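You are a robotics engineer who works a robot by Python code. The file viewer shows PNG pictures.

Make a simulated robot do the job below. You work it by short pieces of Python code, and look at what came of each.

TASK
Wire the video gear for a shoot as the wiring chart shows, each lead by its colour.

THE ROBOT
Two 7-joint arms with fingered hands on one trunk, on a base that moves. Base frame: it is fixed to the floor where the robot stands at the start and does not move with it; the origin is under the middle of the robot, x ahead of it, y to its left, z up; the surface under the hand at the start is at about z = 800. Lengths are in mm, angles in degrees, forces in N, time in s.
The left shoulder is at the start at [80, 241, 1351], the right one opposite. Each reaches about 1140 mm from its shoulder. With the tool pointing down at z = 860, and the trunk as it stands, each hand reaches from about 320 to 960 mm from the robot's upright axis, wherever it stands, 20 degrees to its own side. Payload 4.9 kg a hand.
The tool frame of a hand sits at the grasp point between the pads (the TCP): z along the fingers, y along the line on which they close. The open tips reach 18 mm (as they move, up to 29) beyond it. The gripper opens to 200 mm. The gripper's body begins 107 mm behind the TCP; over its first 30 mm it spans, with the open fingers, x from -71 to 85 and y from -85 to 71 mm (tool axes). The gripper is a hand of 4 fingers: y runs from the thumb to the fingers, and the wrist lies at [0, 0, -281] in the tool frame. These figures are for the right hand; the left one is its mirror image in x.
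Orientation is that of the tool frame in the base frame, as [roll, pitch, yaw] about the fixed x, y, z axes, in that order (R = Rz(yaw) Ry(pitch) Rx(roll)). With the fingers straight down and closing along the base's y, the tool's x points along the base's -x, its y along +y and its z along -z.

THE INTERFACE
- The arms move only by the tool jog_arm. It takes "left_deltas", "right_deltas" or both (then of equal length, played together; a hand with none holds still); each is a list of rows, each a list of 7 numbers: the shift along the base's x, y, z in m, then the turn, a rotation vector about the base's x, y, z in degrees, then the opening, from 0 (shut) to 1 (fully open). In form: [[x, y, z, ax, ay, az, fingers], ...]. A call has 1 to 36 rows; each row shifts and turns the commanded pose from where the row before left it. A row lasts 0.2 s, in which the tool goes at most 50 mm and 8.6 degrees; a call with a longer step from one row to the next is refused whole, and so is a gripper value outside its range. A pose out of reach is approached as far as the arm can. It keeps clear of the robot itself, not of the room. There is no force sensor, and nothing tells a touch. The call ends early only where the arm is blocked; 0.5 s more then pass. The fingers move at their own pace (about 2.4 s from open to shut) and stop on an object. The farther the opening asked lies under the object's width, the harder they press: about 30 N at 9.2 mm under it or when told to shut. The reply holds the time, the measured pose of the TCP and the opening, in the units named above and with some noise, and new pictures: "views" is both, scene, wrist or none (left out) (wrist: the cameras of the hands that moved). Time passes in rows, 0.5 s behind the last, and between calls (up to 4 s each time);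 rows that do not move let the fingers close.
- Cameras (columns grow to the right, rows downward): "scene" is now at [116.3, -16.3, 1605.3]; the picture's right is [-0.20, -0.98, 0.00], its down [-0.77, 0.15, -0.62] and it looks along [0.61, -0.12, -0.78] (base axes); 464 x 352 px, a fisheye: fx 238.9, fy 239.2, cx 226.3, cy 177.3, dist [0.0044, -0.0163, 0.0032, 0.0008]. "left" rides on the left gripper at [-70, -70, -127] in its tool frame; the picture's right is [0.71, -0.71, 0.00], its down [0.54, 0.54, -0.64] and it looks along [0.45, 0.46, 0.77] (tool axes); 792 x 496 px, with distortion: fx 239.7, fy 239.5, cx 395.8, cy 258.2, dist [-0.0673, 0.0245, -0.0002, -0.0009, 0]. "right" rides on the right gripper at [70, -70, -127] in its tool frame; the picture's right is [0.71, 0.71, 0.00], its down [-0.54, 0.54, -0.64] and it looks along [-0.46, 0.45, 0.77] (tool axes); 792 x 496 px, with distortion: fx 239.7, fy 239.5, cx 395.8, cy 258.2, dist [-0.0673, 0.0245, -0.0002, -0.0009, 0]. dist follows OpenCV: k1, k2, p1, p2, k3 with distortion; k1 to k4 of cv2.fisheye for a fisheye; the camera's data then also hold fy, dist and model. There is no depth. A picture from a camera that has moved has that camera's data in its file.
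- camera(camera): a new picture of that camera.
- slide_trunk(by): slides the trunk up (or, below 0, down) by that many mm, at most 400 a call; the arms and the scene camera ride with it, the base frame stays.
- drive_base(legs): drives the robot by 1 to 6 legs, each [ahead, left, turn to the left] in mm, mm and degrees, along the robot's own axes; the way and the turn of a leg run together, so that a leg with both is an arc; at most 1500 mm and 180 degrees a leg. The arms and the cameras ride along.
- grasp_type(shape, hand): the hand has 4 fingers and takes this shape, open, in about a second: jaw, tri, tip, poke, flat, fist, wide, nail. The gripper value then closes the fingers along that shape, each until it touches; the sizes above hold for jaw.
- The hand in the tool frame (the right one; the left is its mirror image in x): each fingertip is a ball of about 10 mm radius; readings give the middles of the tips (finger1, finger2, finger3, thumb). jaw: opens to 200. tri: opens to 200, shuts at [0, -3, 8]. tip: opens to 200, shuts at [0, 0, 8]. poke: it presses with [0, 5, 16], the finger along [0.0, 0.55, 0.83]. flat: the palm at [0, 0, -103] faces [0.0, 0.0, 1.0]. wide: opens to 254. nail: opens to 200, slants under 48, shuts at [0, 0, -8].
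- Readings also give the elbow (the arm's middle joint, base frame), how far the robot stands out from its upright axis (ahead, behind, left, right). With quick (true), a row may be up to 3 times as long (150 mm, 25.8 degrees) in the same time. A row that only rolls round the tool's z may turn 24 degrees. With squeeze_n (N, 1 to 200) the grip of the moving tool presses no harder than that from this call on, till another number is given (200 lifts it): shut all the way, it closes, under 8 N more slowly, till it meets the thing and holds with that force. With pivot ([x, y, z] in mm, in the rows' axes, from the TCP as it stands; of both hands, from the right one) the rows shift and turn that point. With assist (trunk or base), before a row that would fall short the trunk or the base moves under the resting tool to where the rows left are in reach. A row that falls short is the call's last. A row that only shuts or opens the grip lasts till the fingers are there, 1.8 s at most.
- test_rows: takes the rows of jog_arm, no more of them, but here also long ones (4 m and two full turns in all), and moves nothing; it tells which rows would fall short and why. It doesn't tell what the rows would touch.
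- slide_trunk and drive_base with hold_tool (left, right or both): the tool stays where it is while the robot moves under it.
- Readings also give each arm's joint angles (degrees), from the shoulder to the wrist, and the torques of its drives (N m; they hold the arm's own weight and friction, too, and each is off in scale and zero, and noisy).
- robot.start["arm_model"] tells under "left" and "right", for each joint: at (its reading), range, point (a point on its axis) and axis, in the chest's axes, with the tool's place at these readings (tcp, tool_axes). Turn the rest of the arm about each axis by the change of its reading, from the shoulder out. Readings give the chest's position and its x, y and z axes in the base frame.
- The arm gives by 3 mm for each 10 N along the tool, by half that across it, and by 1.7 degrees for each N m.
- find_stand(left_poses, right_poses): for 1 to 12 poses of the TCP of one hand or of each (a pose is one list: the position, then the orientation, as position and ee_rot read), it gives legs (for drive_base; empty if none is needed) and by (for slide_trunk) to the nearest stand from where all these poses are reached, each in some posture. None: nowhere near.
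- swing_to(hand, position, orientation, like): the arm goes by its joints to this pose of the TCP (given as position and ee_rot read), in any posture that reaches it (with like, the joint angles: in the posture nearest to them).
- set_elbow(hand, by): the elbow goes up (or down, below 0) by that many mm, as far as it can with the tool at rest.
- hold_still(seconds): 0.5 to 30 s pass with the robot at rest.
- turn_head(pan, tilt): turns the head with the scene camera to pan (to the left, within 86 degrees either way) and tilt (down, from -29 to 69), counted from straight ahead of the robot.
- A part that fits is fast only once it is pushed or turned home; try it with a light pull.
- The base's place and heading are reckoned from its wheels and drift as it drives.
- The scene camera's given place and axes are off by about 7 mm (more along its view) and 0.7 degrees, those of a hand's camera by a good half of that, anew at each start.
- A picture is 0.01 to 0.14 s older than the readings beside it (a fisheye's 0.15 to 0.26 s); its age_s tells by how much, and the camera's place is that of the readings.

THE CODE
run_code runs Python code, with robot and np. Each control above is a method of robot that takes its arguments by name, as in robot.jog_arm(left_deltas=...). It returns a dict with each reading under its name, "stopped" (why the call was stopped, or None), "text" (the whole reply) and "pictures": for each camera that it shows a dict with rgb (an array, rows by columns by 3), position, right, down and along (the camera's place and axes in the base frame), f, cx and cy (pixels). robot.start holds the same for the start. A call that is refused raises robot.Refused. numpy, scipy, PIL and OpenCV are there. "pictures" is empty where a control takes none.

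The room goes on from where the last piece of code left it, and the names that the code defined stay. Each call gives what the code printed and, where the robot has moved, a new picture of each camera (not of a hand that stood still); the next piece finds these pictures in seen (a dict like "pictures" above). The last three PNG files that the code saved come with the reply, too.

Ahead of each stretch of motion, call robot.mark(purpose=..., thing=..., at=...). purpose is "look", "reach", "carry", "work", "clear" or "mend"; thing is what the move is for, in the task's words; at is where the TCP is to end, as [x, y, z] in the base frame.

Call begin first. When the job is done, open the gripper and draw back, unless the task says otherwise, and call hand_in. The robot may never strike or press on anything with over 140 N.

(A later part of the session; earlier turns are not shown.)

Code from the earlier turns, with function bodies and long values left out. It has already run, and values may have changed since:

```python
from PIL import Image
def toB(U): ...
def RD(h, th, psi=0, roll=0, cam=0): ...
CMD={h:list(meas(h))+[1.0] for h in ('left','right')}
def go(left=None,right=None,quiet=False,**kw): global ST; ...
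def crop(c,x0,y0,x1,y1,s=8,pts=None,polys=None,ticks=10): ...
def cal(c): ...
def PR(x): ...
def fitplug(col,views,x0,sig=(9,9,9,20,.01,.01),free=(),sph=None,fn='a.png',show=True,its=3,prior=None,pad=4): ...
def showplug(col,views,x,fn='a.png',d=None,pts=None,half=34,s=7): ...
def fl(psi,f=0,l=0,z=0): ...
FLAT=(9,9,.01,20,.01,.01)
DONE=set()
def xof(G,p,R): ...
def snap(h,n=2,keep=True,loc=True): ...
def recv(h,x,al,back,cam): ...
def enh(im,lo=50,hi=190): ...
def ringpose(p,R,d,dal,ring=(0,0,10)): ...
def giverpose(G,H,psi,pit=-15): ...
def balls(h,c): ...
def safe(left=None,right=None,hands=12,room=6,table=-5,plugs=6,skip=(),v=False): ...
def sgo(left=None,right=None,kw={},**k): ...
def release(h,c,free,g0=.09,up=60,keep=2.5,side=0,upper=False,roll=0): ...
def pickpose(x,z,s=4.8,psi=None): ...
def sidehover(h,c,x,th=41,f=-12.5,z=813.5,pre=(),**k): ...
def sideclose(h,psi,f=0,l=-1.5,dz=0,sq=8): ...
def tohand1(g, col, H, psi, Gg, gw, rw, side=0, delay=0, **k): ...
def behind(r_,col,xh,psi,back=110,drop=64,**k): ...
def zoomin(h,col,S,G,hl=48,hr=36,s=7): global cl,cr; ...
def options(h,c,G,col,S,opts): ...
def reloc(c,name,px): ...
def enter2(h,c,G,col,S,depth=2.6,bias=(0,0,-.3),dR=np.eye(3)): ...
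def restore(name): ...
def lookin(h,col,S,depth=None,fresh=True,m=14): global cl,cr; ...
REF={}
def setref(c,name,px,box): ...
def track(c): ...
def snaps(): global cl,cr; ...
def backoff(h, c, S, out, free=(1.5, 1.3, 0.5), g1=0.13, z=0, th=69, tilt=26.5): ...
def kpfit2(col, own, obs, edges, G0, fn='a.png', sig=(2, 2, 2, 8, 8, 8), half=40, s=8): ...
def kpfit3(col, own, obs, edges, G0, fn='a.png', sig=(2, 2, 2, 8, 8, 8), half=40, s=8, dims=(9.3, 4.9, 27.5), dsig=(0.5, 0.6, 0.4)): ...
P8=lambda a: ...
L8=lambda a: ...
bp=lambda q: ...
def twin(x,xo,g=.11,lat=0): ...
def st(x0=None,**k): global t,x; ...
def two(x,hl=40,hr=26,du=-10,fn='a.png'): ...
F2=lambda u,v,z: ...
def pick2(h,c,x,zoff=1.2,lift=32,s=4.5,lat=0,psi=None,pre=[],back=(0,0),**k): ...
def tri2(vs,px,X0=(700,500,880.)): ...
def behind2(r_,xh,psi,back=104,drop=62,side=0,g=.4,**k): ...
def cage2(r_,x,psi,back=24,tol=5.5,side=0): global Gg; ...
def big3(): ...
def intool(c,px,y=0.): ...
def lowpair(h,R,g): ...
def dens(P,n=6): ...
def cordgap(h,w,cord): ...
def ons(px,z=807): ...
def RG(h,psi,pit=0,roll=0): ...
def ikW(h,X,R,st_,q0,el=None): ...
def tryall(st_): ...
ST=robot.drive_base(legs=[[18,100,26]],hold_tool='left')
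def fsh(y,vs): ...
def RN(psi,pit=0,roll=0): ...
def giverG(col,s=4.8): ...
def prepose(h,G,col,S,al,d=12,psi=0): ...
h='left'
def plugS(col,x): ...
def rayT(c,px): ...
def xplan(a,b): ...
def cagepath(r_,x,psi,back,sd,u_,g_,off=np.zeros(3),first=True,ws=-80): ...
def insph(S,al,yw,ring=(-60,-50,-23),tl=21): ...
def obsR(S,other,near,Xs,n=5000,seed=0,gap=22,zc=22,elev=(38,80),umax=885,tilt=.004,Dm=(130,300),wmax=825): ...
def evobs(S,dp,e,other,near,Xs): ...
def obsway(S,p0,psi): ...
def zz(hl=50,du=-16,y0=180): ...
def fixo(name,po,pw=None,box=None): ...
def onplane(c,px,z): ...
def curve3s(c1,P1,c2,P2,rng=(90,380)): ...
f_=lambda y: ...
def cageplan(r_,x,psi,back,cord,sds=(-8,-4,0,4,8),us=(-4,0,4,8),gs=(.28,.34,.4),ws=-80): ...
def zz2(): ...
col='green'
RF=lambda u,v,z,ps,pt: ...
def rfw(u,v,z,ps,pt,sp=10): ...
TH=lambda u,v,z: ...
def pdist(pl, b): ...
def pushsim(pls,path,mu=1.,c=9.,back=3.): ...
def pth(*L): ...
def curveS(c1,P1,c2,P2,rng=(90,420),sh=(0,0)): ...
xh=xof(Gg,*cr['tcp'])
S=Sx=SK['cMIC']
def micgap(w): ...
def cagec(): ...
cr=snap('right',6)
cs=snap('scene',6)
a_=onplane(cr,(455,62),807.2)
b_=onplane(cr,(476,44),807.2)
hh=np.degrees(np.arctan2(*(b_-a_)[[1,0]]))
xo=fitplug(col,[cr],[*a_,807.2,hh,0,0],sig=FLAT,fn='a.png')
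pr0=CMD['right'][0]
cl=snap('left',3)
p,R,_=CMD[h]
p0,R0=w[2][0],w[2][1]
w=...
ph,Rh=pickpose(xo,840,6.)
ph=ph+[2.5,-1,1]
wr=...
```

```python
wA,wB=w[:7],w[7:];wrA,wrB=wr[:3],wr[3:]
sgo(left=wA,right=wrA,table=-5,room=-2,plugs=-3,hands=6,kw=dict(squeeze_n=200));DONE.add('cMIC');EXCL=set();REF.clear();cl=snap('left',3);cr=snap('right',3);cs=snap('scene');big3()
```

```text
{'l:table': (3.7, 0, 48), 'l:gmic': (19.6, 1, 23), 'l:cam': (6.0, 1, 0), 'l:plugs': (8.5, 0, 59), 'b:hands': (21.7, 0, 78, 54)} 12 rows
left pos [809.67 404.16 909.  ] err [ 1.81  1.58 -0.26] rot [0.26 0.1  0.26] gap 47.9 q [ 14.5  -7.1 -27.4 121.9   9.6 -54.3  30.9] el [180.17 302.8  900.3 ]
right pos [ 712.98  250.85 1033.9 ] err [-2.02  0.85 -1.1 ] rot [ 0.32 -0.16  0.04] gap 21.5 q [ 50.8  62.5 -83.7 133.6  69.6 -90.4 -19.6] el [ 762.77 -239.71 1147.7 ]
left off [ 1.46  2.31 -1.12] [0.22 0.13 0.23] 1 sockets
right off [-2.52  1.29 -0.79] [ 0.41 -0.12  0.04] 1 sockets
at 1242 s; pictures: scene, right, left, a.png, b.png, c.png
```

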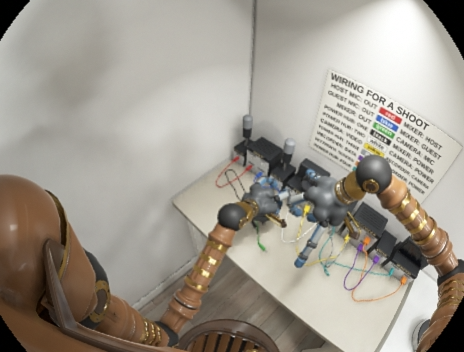

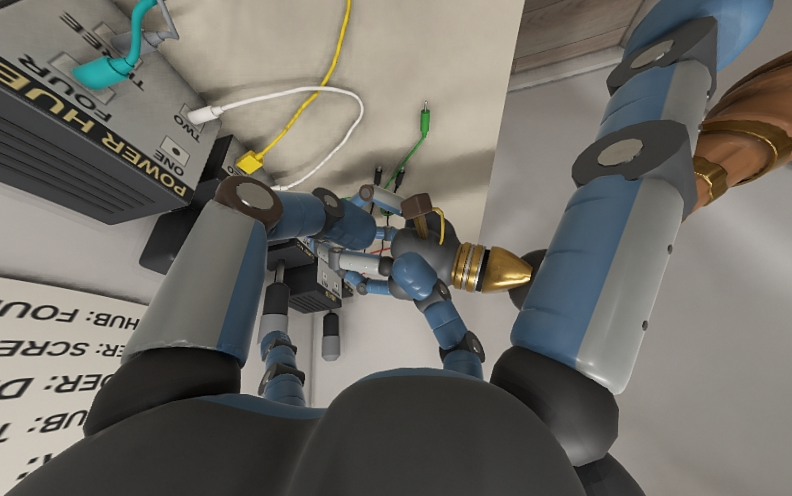

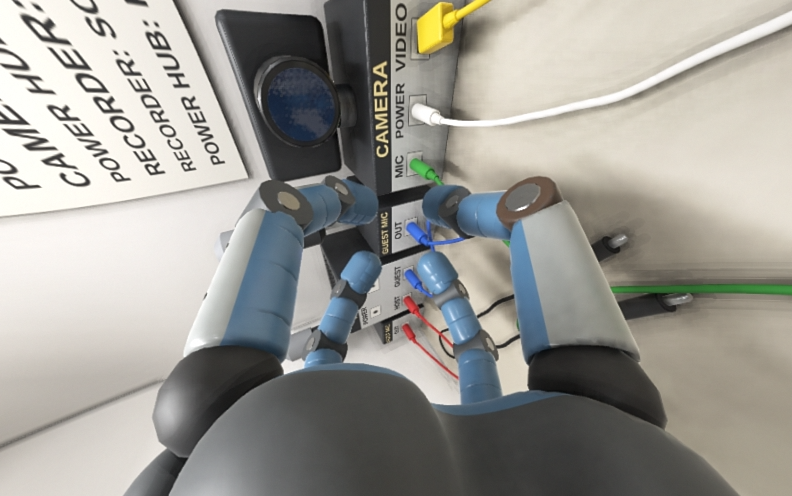

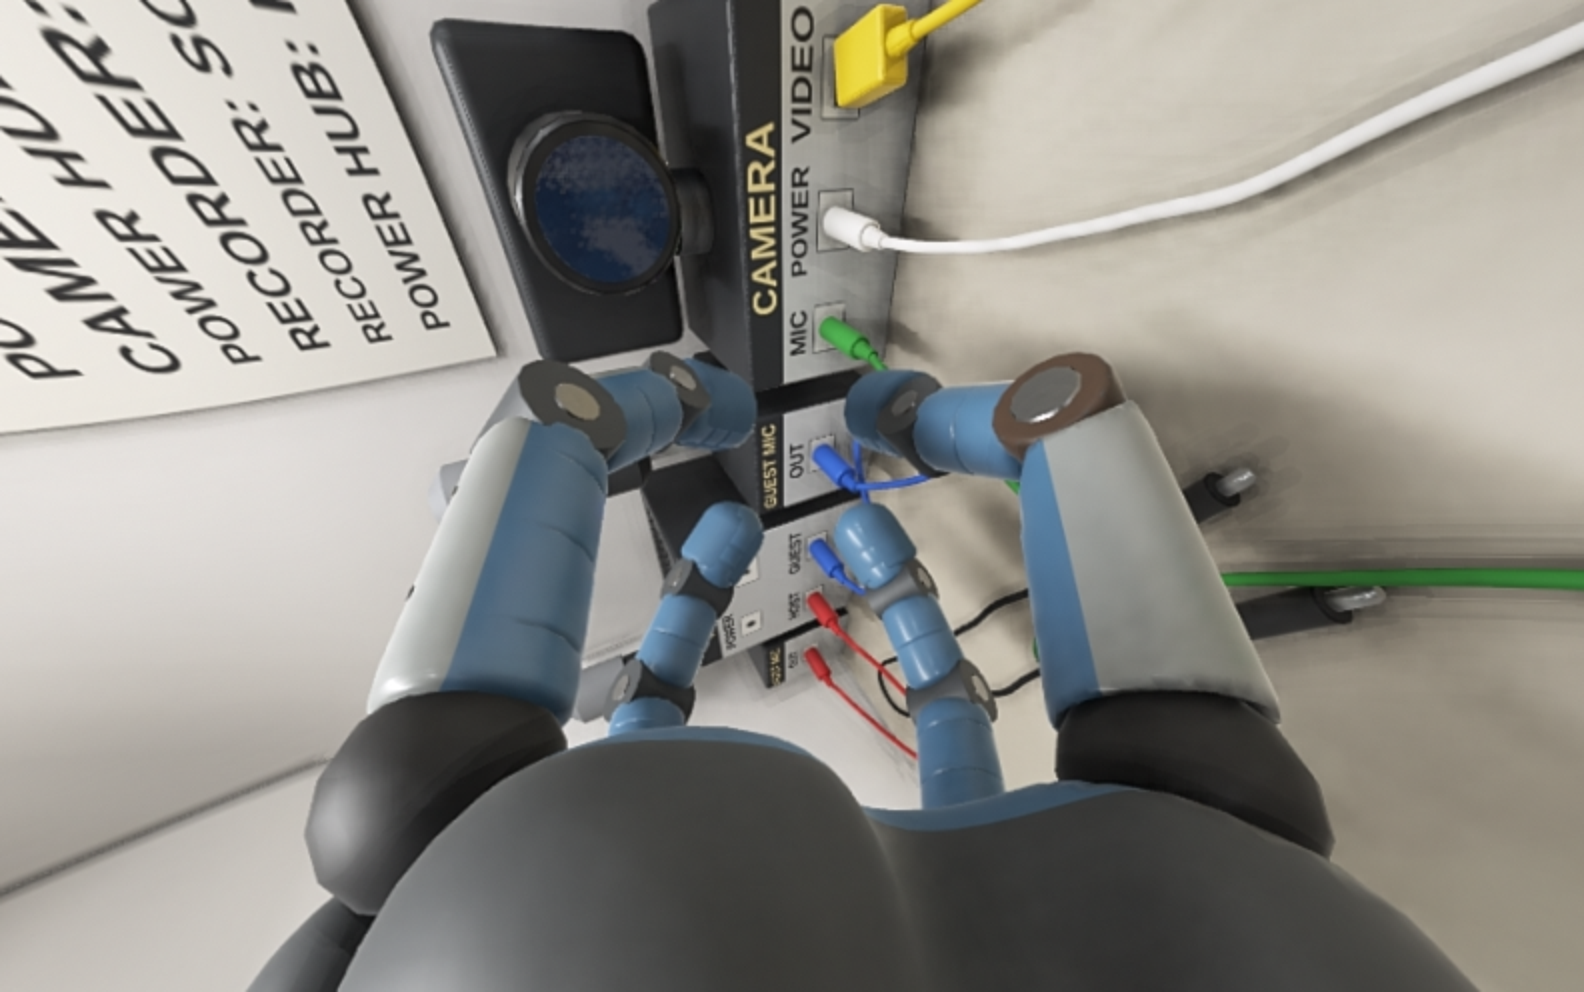

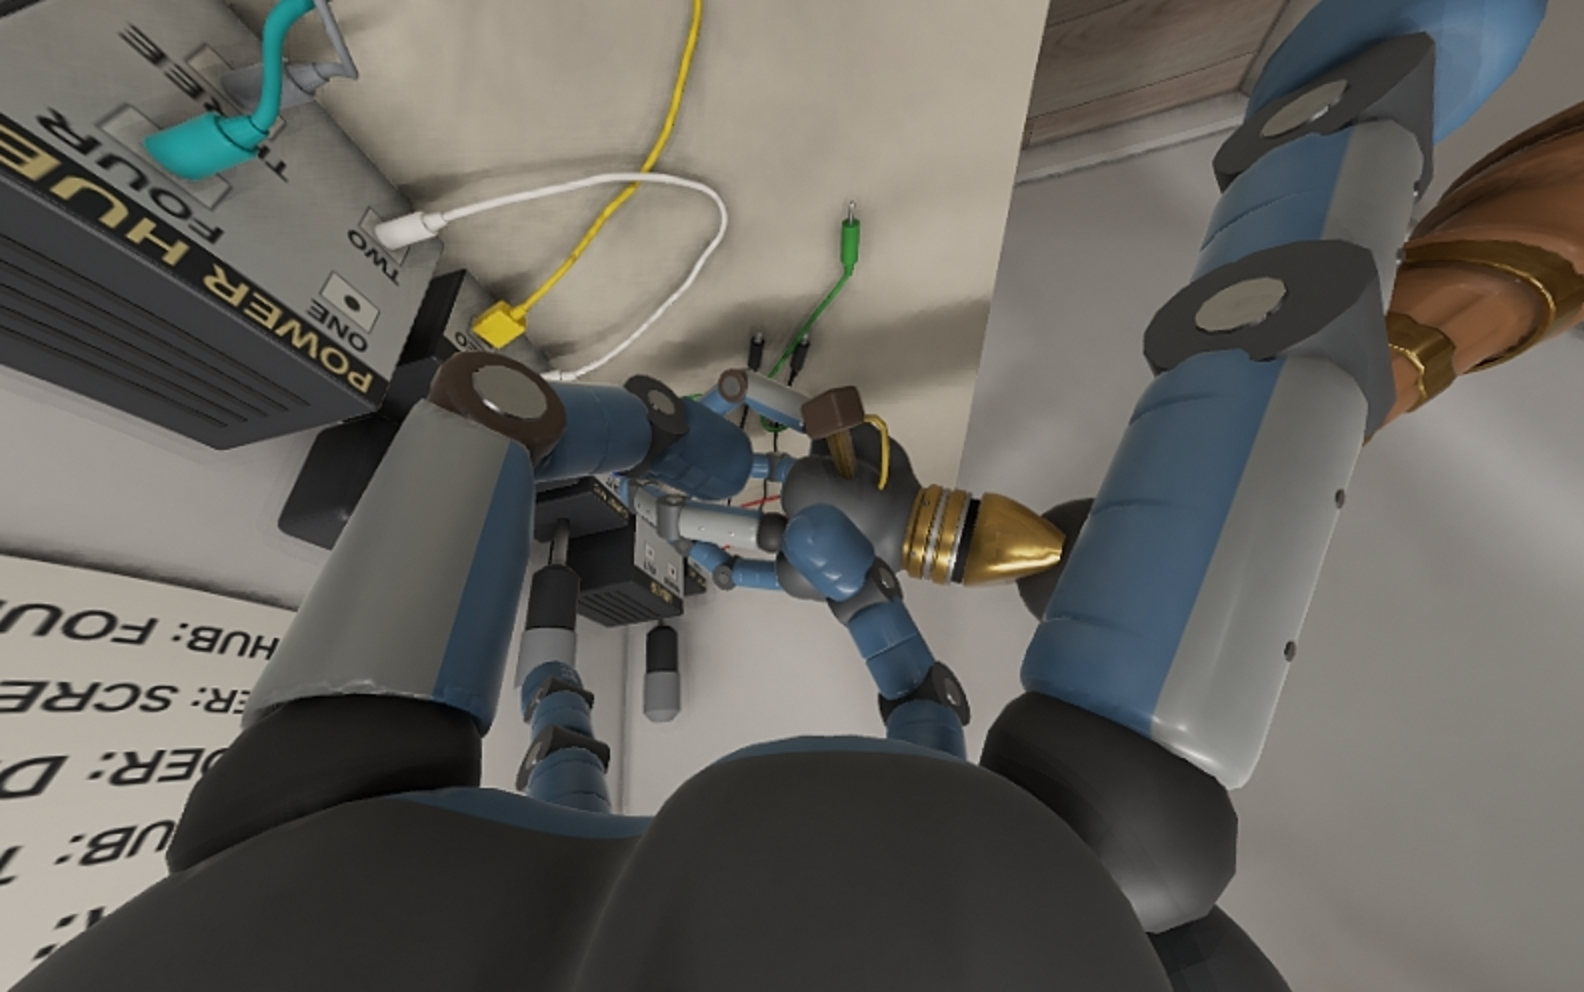

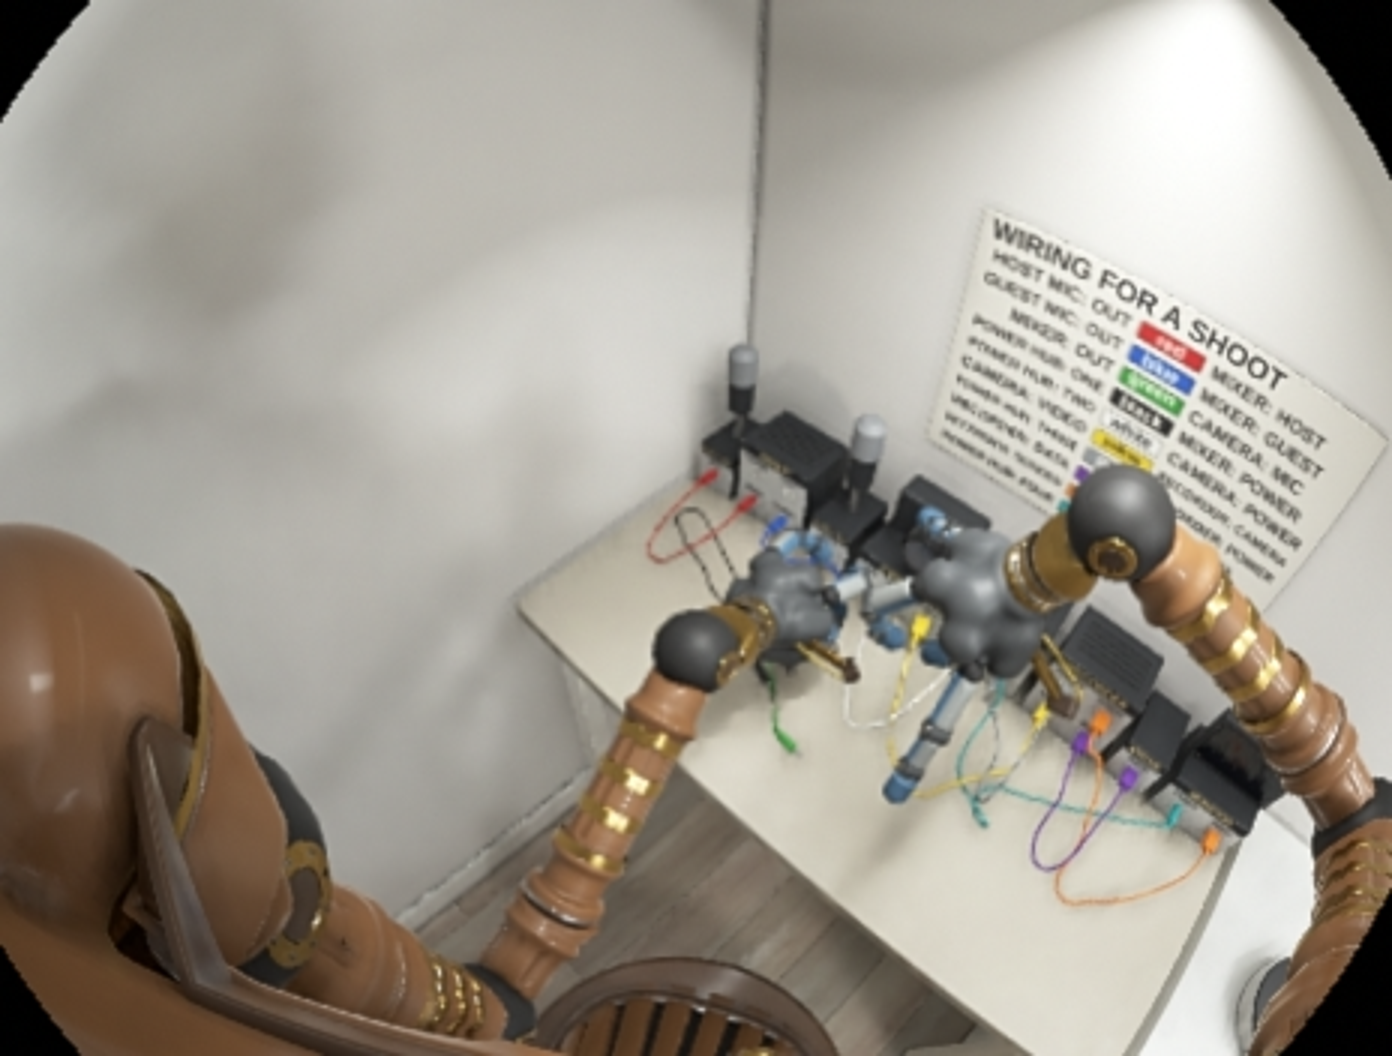

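```python
robot.mark(purpose='reach',thing='second green plug',at=toB(ph).tolist())
sgo(left=wB,right=wrB,v=True);cr=snap('right',4);cl=snap('left',2)
xo=fitplug(col,[cr],xo,sig=FLAT,fn='a.png');print(xo,balls('right',cr).round())
Image.fromarray(cr['rgb']).resize((1584,992),Image.BICUBIC).save('b.png');cs=snap('scene',6);Image.fromarray(enh(crop(cs,205,170,315,270,10),40,240)).save('c.png')
```

```text
{} 19 rows
left [ 15. -18. -25. 123.  14. -63.  -6.   0.] [ 29.  -9.   2. 134.  58. -52.  27.   0.]
right [  27.   62. -102.  112.   62. -112.  -12.    0.] [ 48.  64. -80. 132.  70. -89. 122.   0.]
left pos [609.24 596.31 984.3 ] err [-0.76  1.31 -0.7 ] rot [ 0.07  0.16 -0.02] gap 60.2 q [ 27.4 -18.5   3.7 134.2  58.4 -63.3  -6.2] el [116.76 251.22 914.1 ]
right pos [651.09 317.06 842.8 ] err [-3.7   1.92  1.8 ] rot [-0.49  0.07  0.21] gap 21.5 q [ 27.7  57.5 -97.6 112.7  57.2 -96.3 118.9] el [ 761.4   -80.87 1105.  ]
no sockets
right off [-3.11  0.91  1.28] [-0.44  0.04  0.24] 0 sockets
left off [-0.18  1.04 -0.99] [-0.05  0.15 -0.06] 2 sockets
[652.07 324.74 807.2  -98.69   0.    -0.  ] [[673. 461. 854.]
 [671. 313. 850.]
 [631. 174. 855.]
 [631. 319. 850.]]
at 1247 s; pictures: scene, right, left, a.png, b.png, c.png
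```

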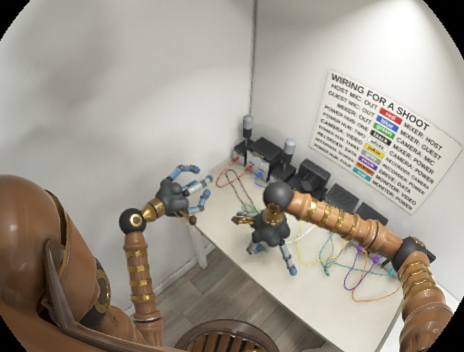

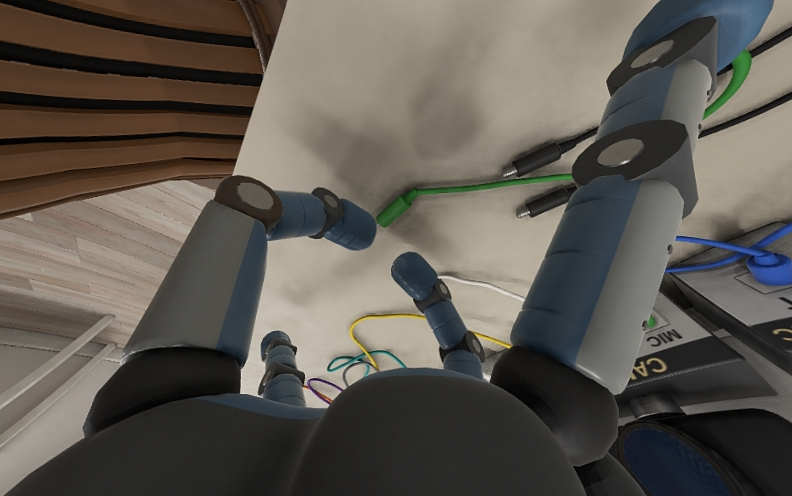

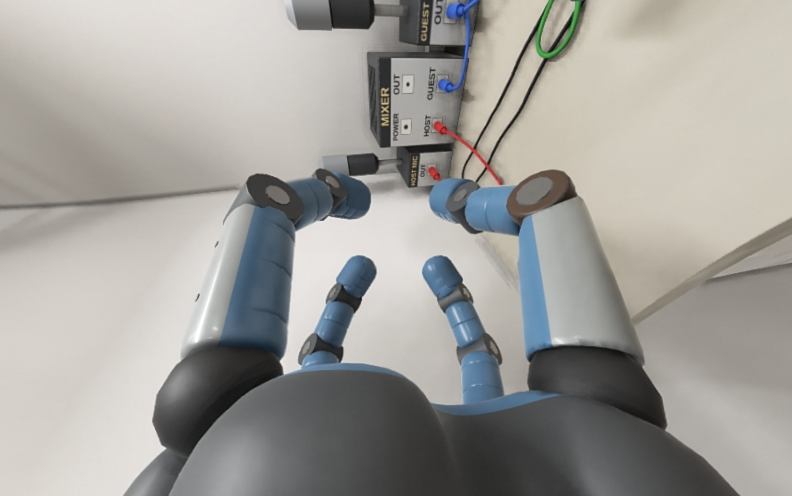

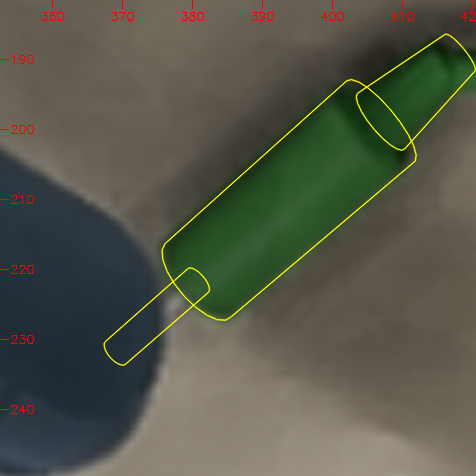

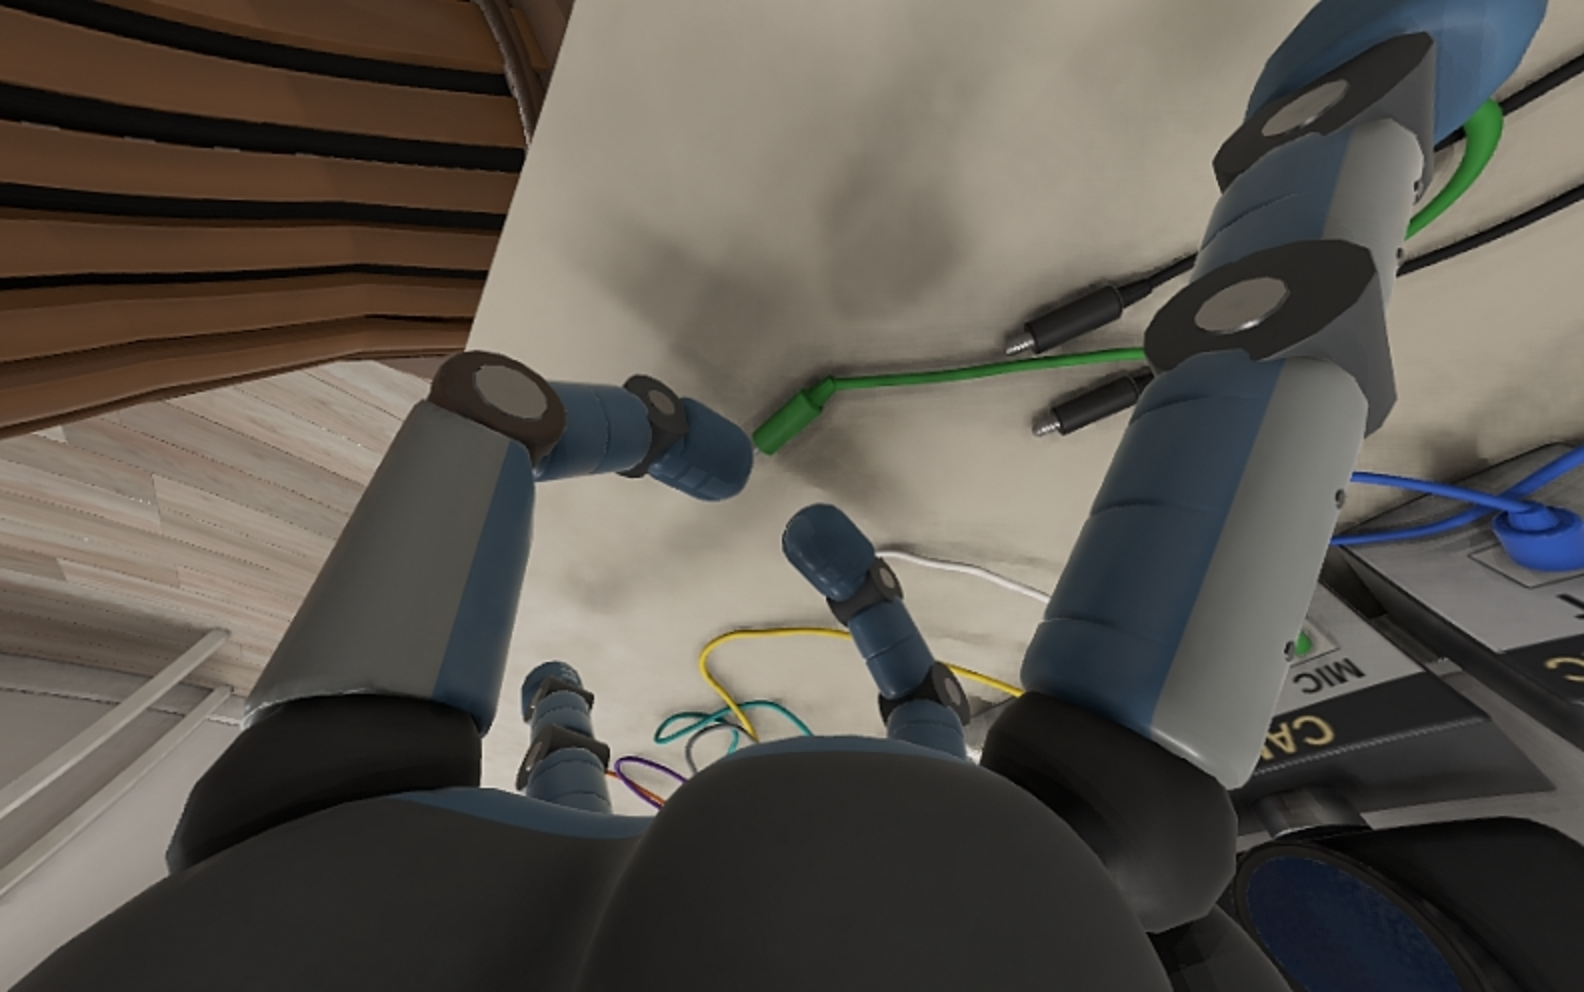

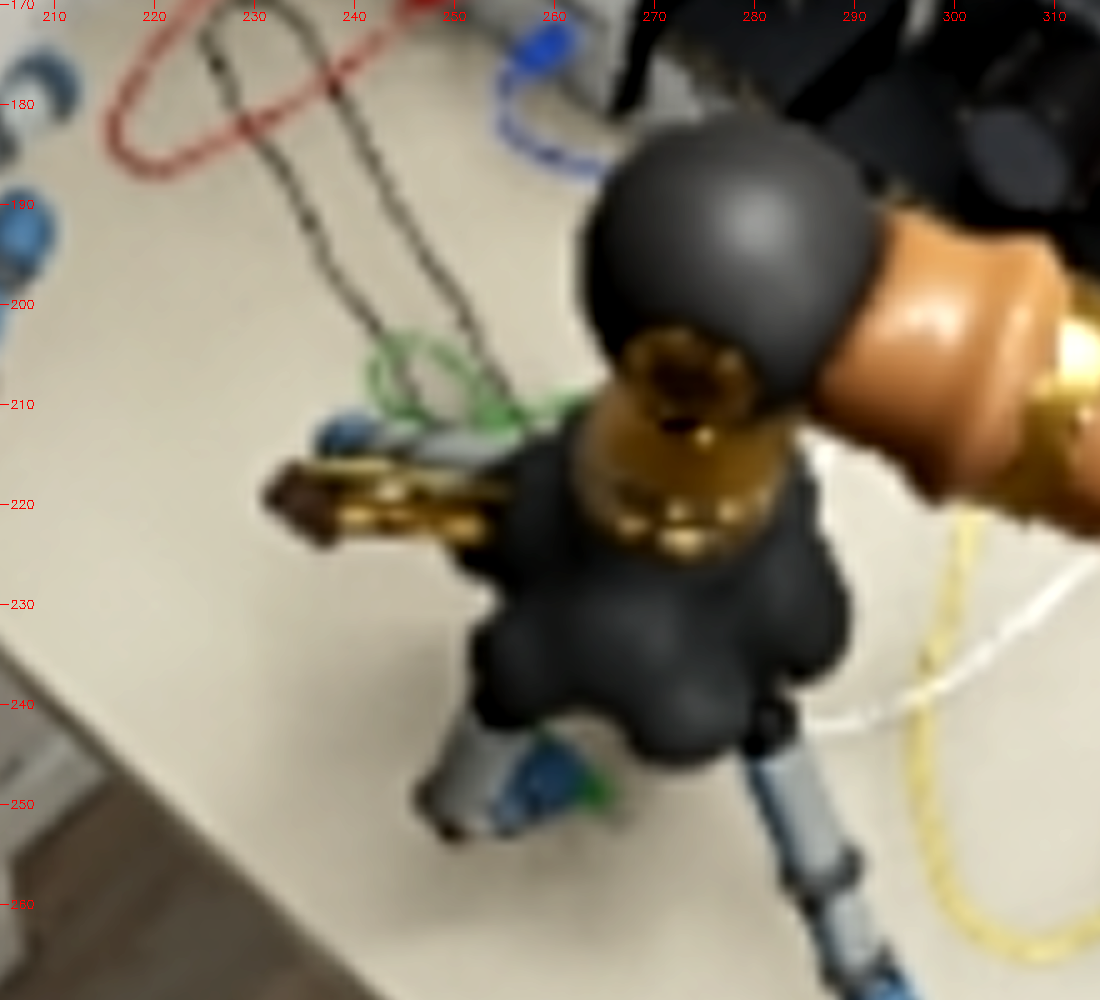

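```python
print(fitplug(col,[cr],xo,sig=(9,9,9,20,.01,.01),show=False),fitplug('black',[cr],[706,415,807.2,-113,0,0],sig=(9,9,9,20,.01,.01),show=False))
gp=pick2('right',cr,xo,zoff=2.9,s=6.,psi=-97,lift=45)
cr=snap('right',3);Gg=(np.array([6.,0,-5.]),giverG(col)[1]);showplug(col,[cr],xof(Gg,*cr['tcp']),fn='a.png',half=45,s=8)
Image.fromarray(cr['rgb']).resize((1584,992),Image.BICUBIC).save('b.png')
```

```text
[652.54 323.98 805.71 -98.66   0.    -0.  ] [ 697.85  413.63  817.69 -114.27    0.     -0.  ]
{'r:table': (-4.8, 4, 18)} 5 rows
gap 9.3 [[121.2, 0.3, 4.0], [-0.2, 13.2, -9.5], [-131.1, -0.3, -2.0], [0.1, -13.0, -9.4]]
no sockets
right off [-4.22  0.92 -1.6 ] [-0.08 -0.12 -0.18] 0 sockets
at 1250 s; pictures: scene, right, a.png, b.png
```

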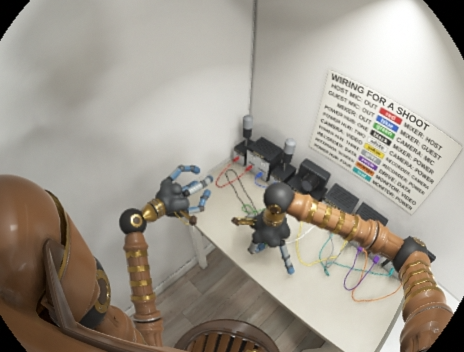

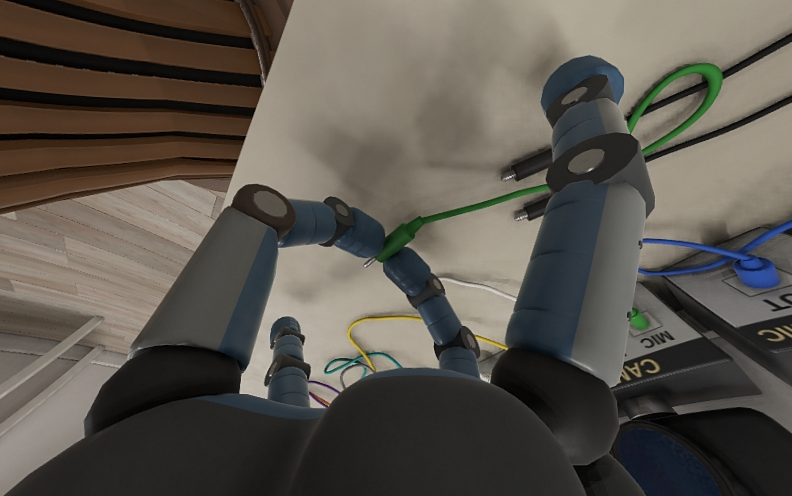

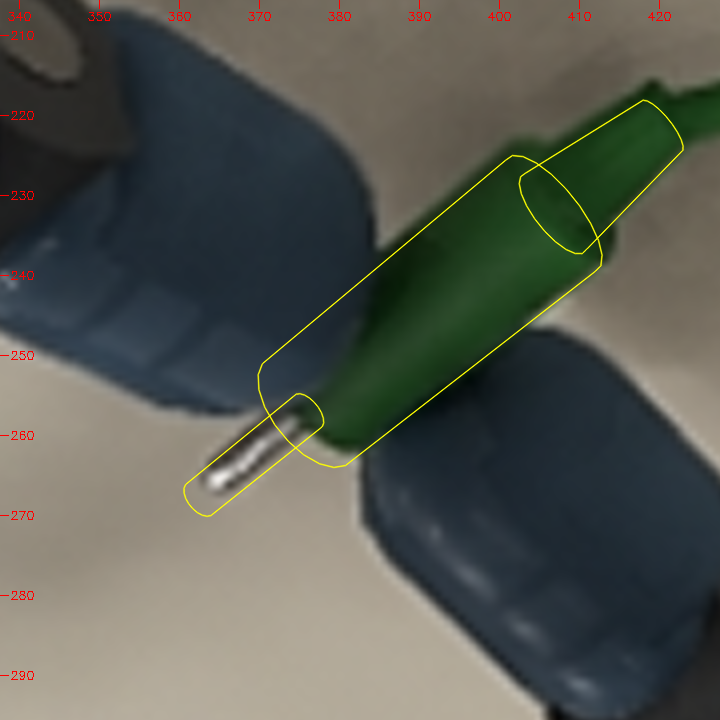

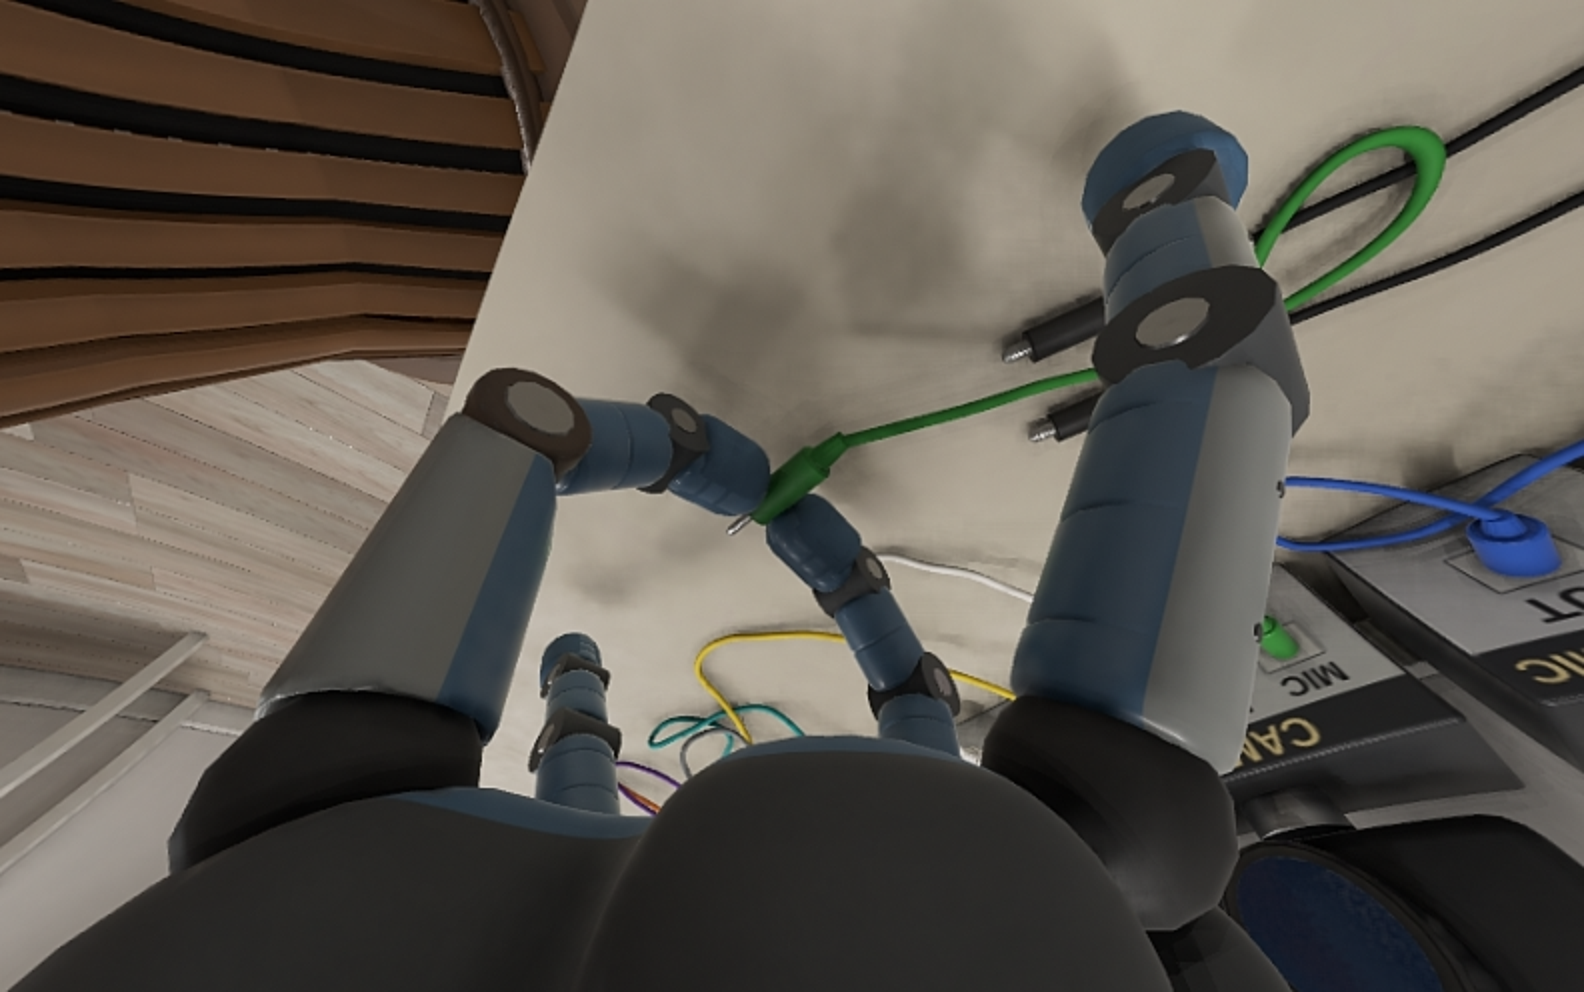

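```python
H=np.array([768,512,1003.]);psi=8;Gg=(np.array([7.,0,-5.]),giverG(col)[1])
gw=[((680,355,910),RN(-88,4),0,16,6),((715,405,965),RN(-55),0,16,8),((750,465,1005),RN(-15,-6),0,16,8)]
pg,Rg=giverpose(Gg,H,psi);print([round(float(np.linalg.norm(np.array(p_)+Rg_@[32,0,-5]-[867,392,840]))) for p_,Rg_ in [(g_[0],g_[1]) for g_ in gw]+[(pg,Rg)]])
xh=tohand1('right',col,H,psi,Gg,gw,[],side=32,delay=12,hands=7);print(xh,ST['left_joint angles'],ST['right_joint angles'])
showplug(col,[cr,cl],xh,'a.png',half=40,s=8)
Image.fromarray(enh(crop(cal(cr),260,0,560,300,4),10,200)).save('b.png')
Image.fromarray(enh(crop(cal(cl),280,0,700,300,3),10,230)).save('c.png')
```

```text
[202, 218, 241, 240]
{'r:mixer': (14.1, 22, 36), 'r:mic2': (20.5, 19, 41), 'b:hands': (-15.6, 14, 7, 4)} 23 rows
{'r:mixer': (14.1, 22, 36), 'r:mic2': (20.5, 19, 41), 'b:hands': (-17.1, 16, 7, 1)} 23 rows
{'r:mixer': (14.1, 22, 36), 'r:mic2': (20.5, 19, 41), 'b:hands': (-7.4, 18, 7, 0)} 23 rows
{'r:mixer': (14.1, 22, 36), 'r:mic2': (20.5, 19, 41), 'b:hands': (6.3, 19, 5, 0)} 23 rows
{'r:mixer': (14.1, 23, 36), 'r:mic2': (20.5, 19, 41), 'b:hands': (2.5, 22, 5, 0)} 24 rows
{'r:mixer': (14.1, 25, 36), 'r:mic2': (20.5, 19, 41), 'b:hands': (2.5, 24, 5, 0)} 26 rows
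Traceback (most recent call last):
  File "code684", line 4, in <module>
    xh=tohand1('right',col,H,psi,Gg,gw,[],side=32,delay=12,hands=7);print(xh,ST['left_joint angles'],ST['right_joint angles'])
  File "code294", line 8, in tohand1
    try: safe(**w,**k);break
         ~~~~^^^^^^^^^
  File "code151", line 33, in safe
    if bad: raise RuntimeError(str(bad))
            ^^^^^^^^^^^^^^^^^^^^^^^^^^^^
RuntimeError: {('b', 'hands'): (2.5, 24, 5, 0)}
at 1250 s; pictures: scene
```

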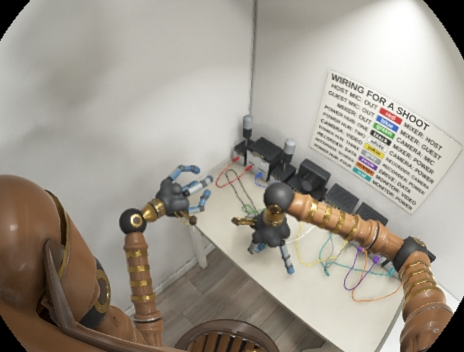

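```python
pr,Rr=recv('left',np.r_[H,psi,-15,0],15,20.5,90);pw=pr-108*Rr[:,2]+fl(psi,-6,33,-63);Rw=RD('left',76,psi,0,90)
wg=gw+[(pg+[0,-4,18],RN(psi-3,-12),0,24,8.4),(pg,Rg,0,12,8)];wl=[(None,None,None)]*14+[(pw+[-14,14,-2],Rw,.38,20,6),(pw,Rw,.4,12,6)]
robot.mark(purpose='carry',thing='green plug, to the other hand',at=toB(pg).tolist())
sgo(right=wg,left=wl,hands=7,kw=dict(squeeze_n=8),v=True);C=snaps();xh=xof(Gg,*cr['tcp']);print(xh,ST['right_finger_gap'])
showplug(col,[cr,cl],xh,'a.png',half=40,s=8)
Image.fromarray(enh(crop(cal(cr),260,0,560,300,4),10,200)).save('b.png')
Image.fromarray(enh(crop(cal(cl),280,0,700,300,3),10,230)).save('c.png')
```

```text
{'r:mixer': (14.1, 22, 36), 'r:mic2': (19.7, 19, 41), 'b:hands': (-7.0, 16, 5, 0)} 23 rows
left [ 16. -26.  -1. 133.  48. -63.  -8.   0.] [ 28. -18.   3. 134.  58. -45.  -2.   0.]
right [  -9.   54.  -95.   61.   54. -115.  -19.    0.] [ 27.  62. -42. 112.  59. -98. 115.   0.]
Traceback (most recent call last):
  File "code685", line 4, in <module>
    sgo(right=wg,left=wl,hands=7,kw=dict(squeeze_n=8),v=True);C=snaps();xh=xof(Gg,*cr['tcp']);print(xh,ST['right_finger_gap'])
    ~~~^^^^^^^^^^^^^^^^^^^^^^^^^^^^^^^^^^^^^^^^^^^^^^^^^^^^^^
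  File "code151", line 35, in sgo
    safe(left,right,**k);return go(left=left,right=right,**kw)
    ~~~~^^^^^^^^^^^^^^^^
  File "code151", line 33, in safe
    if bad: raise RuntimeError(str(bad))
            ^^^^^^^^^^^^^^^^^^^^^^^^^^^^
RuntimeError: {('b', 'hands'): (-7.0, 16, 5, 0)}
at 1250 s; pictures: scene
```

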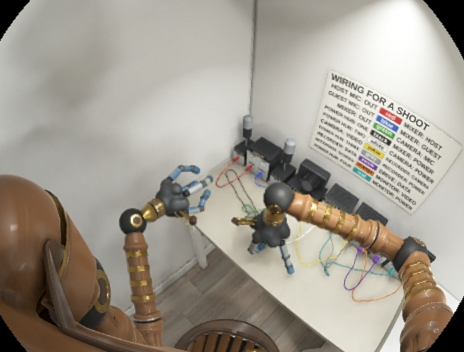

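```python
wl=[(None,None,None)]*19+[(pw+[-14,14,-2],Rw,.38,24,6),(pw,Rw,.4,14,6)]
robot.mark(purpose='carry',thing='green plug, to the other hand',at=toB(pg).tolist())
sgo(right=wg,left=wl,hands=7,kw=dict(squeeze_n=8),v=True);C=snaps();xh=xof(Gg,*cr['tcp']);print(xh,ST['right_finger_gap'])
showplug(col,[cr,cl],xh,'a.png',half=40,s=8)
Image.fromarray(enh(crop(cal(cr),260,0,560,300,4),10,200)).save('b.png')
Image.fromarray(enh(crop(cal(cl),280,0,700,300,3),10,230)).save('c.png')
```

```text
{'r:mixer': (14.1, 23, 36), 'r:mic2': (19.7, 19, 41), 'b:hands': (18.6, 23, 5, 0)} 24 rows
left [ 16. -26.  -1. 133.  48. -63.  -7.   0.] [ 27. -18.   3. 134.  58. -45.  -3.   0.]
right [  -9.   54.  -95.   61.   54. -115.  -19.    0.] [ 27.  62. -42. 112.  59. -98. 115.   0.]
left pos [636.78 528.3  941.2 ] err [ 0.55  1.49 -0.52] rot [ 0.07  0.17 -0.02] gap 79.3 q [ 12.2 -26.8   2.3 133.4  48.1 -43.2  -1.4] el [ 45.43 233.12 932.1 ]
right pos [769.07 513.66 996.5 ] err [-4.34  0.9   0.14] rot [ 0.53 -0.33 -0.13] gap 9.0 q [  1.1  77.3 -79.8  63.5  88.4 -95.5 -10.8] el [ 771.26  106.72 1260.7 ]
left off [ 0.    1.72 -1.09] [0.04 0.09 0.05] 2 sockets
right off [-4.25  1.08 -1.3 ] [ 0.48 -0.31 -0.11] 2 sockets
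[ 763.71  513.03 1001.66    8.    -14.62    0.45] 9.0
at 1257 s; pictures: scene, right, left, a.png, b.png, c.png
```

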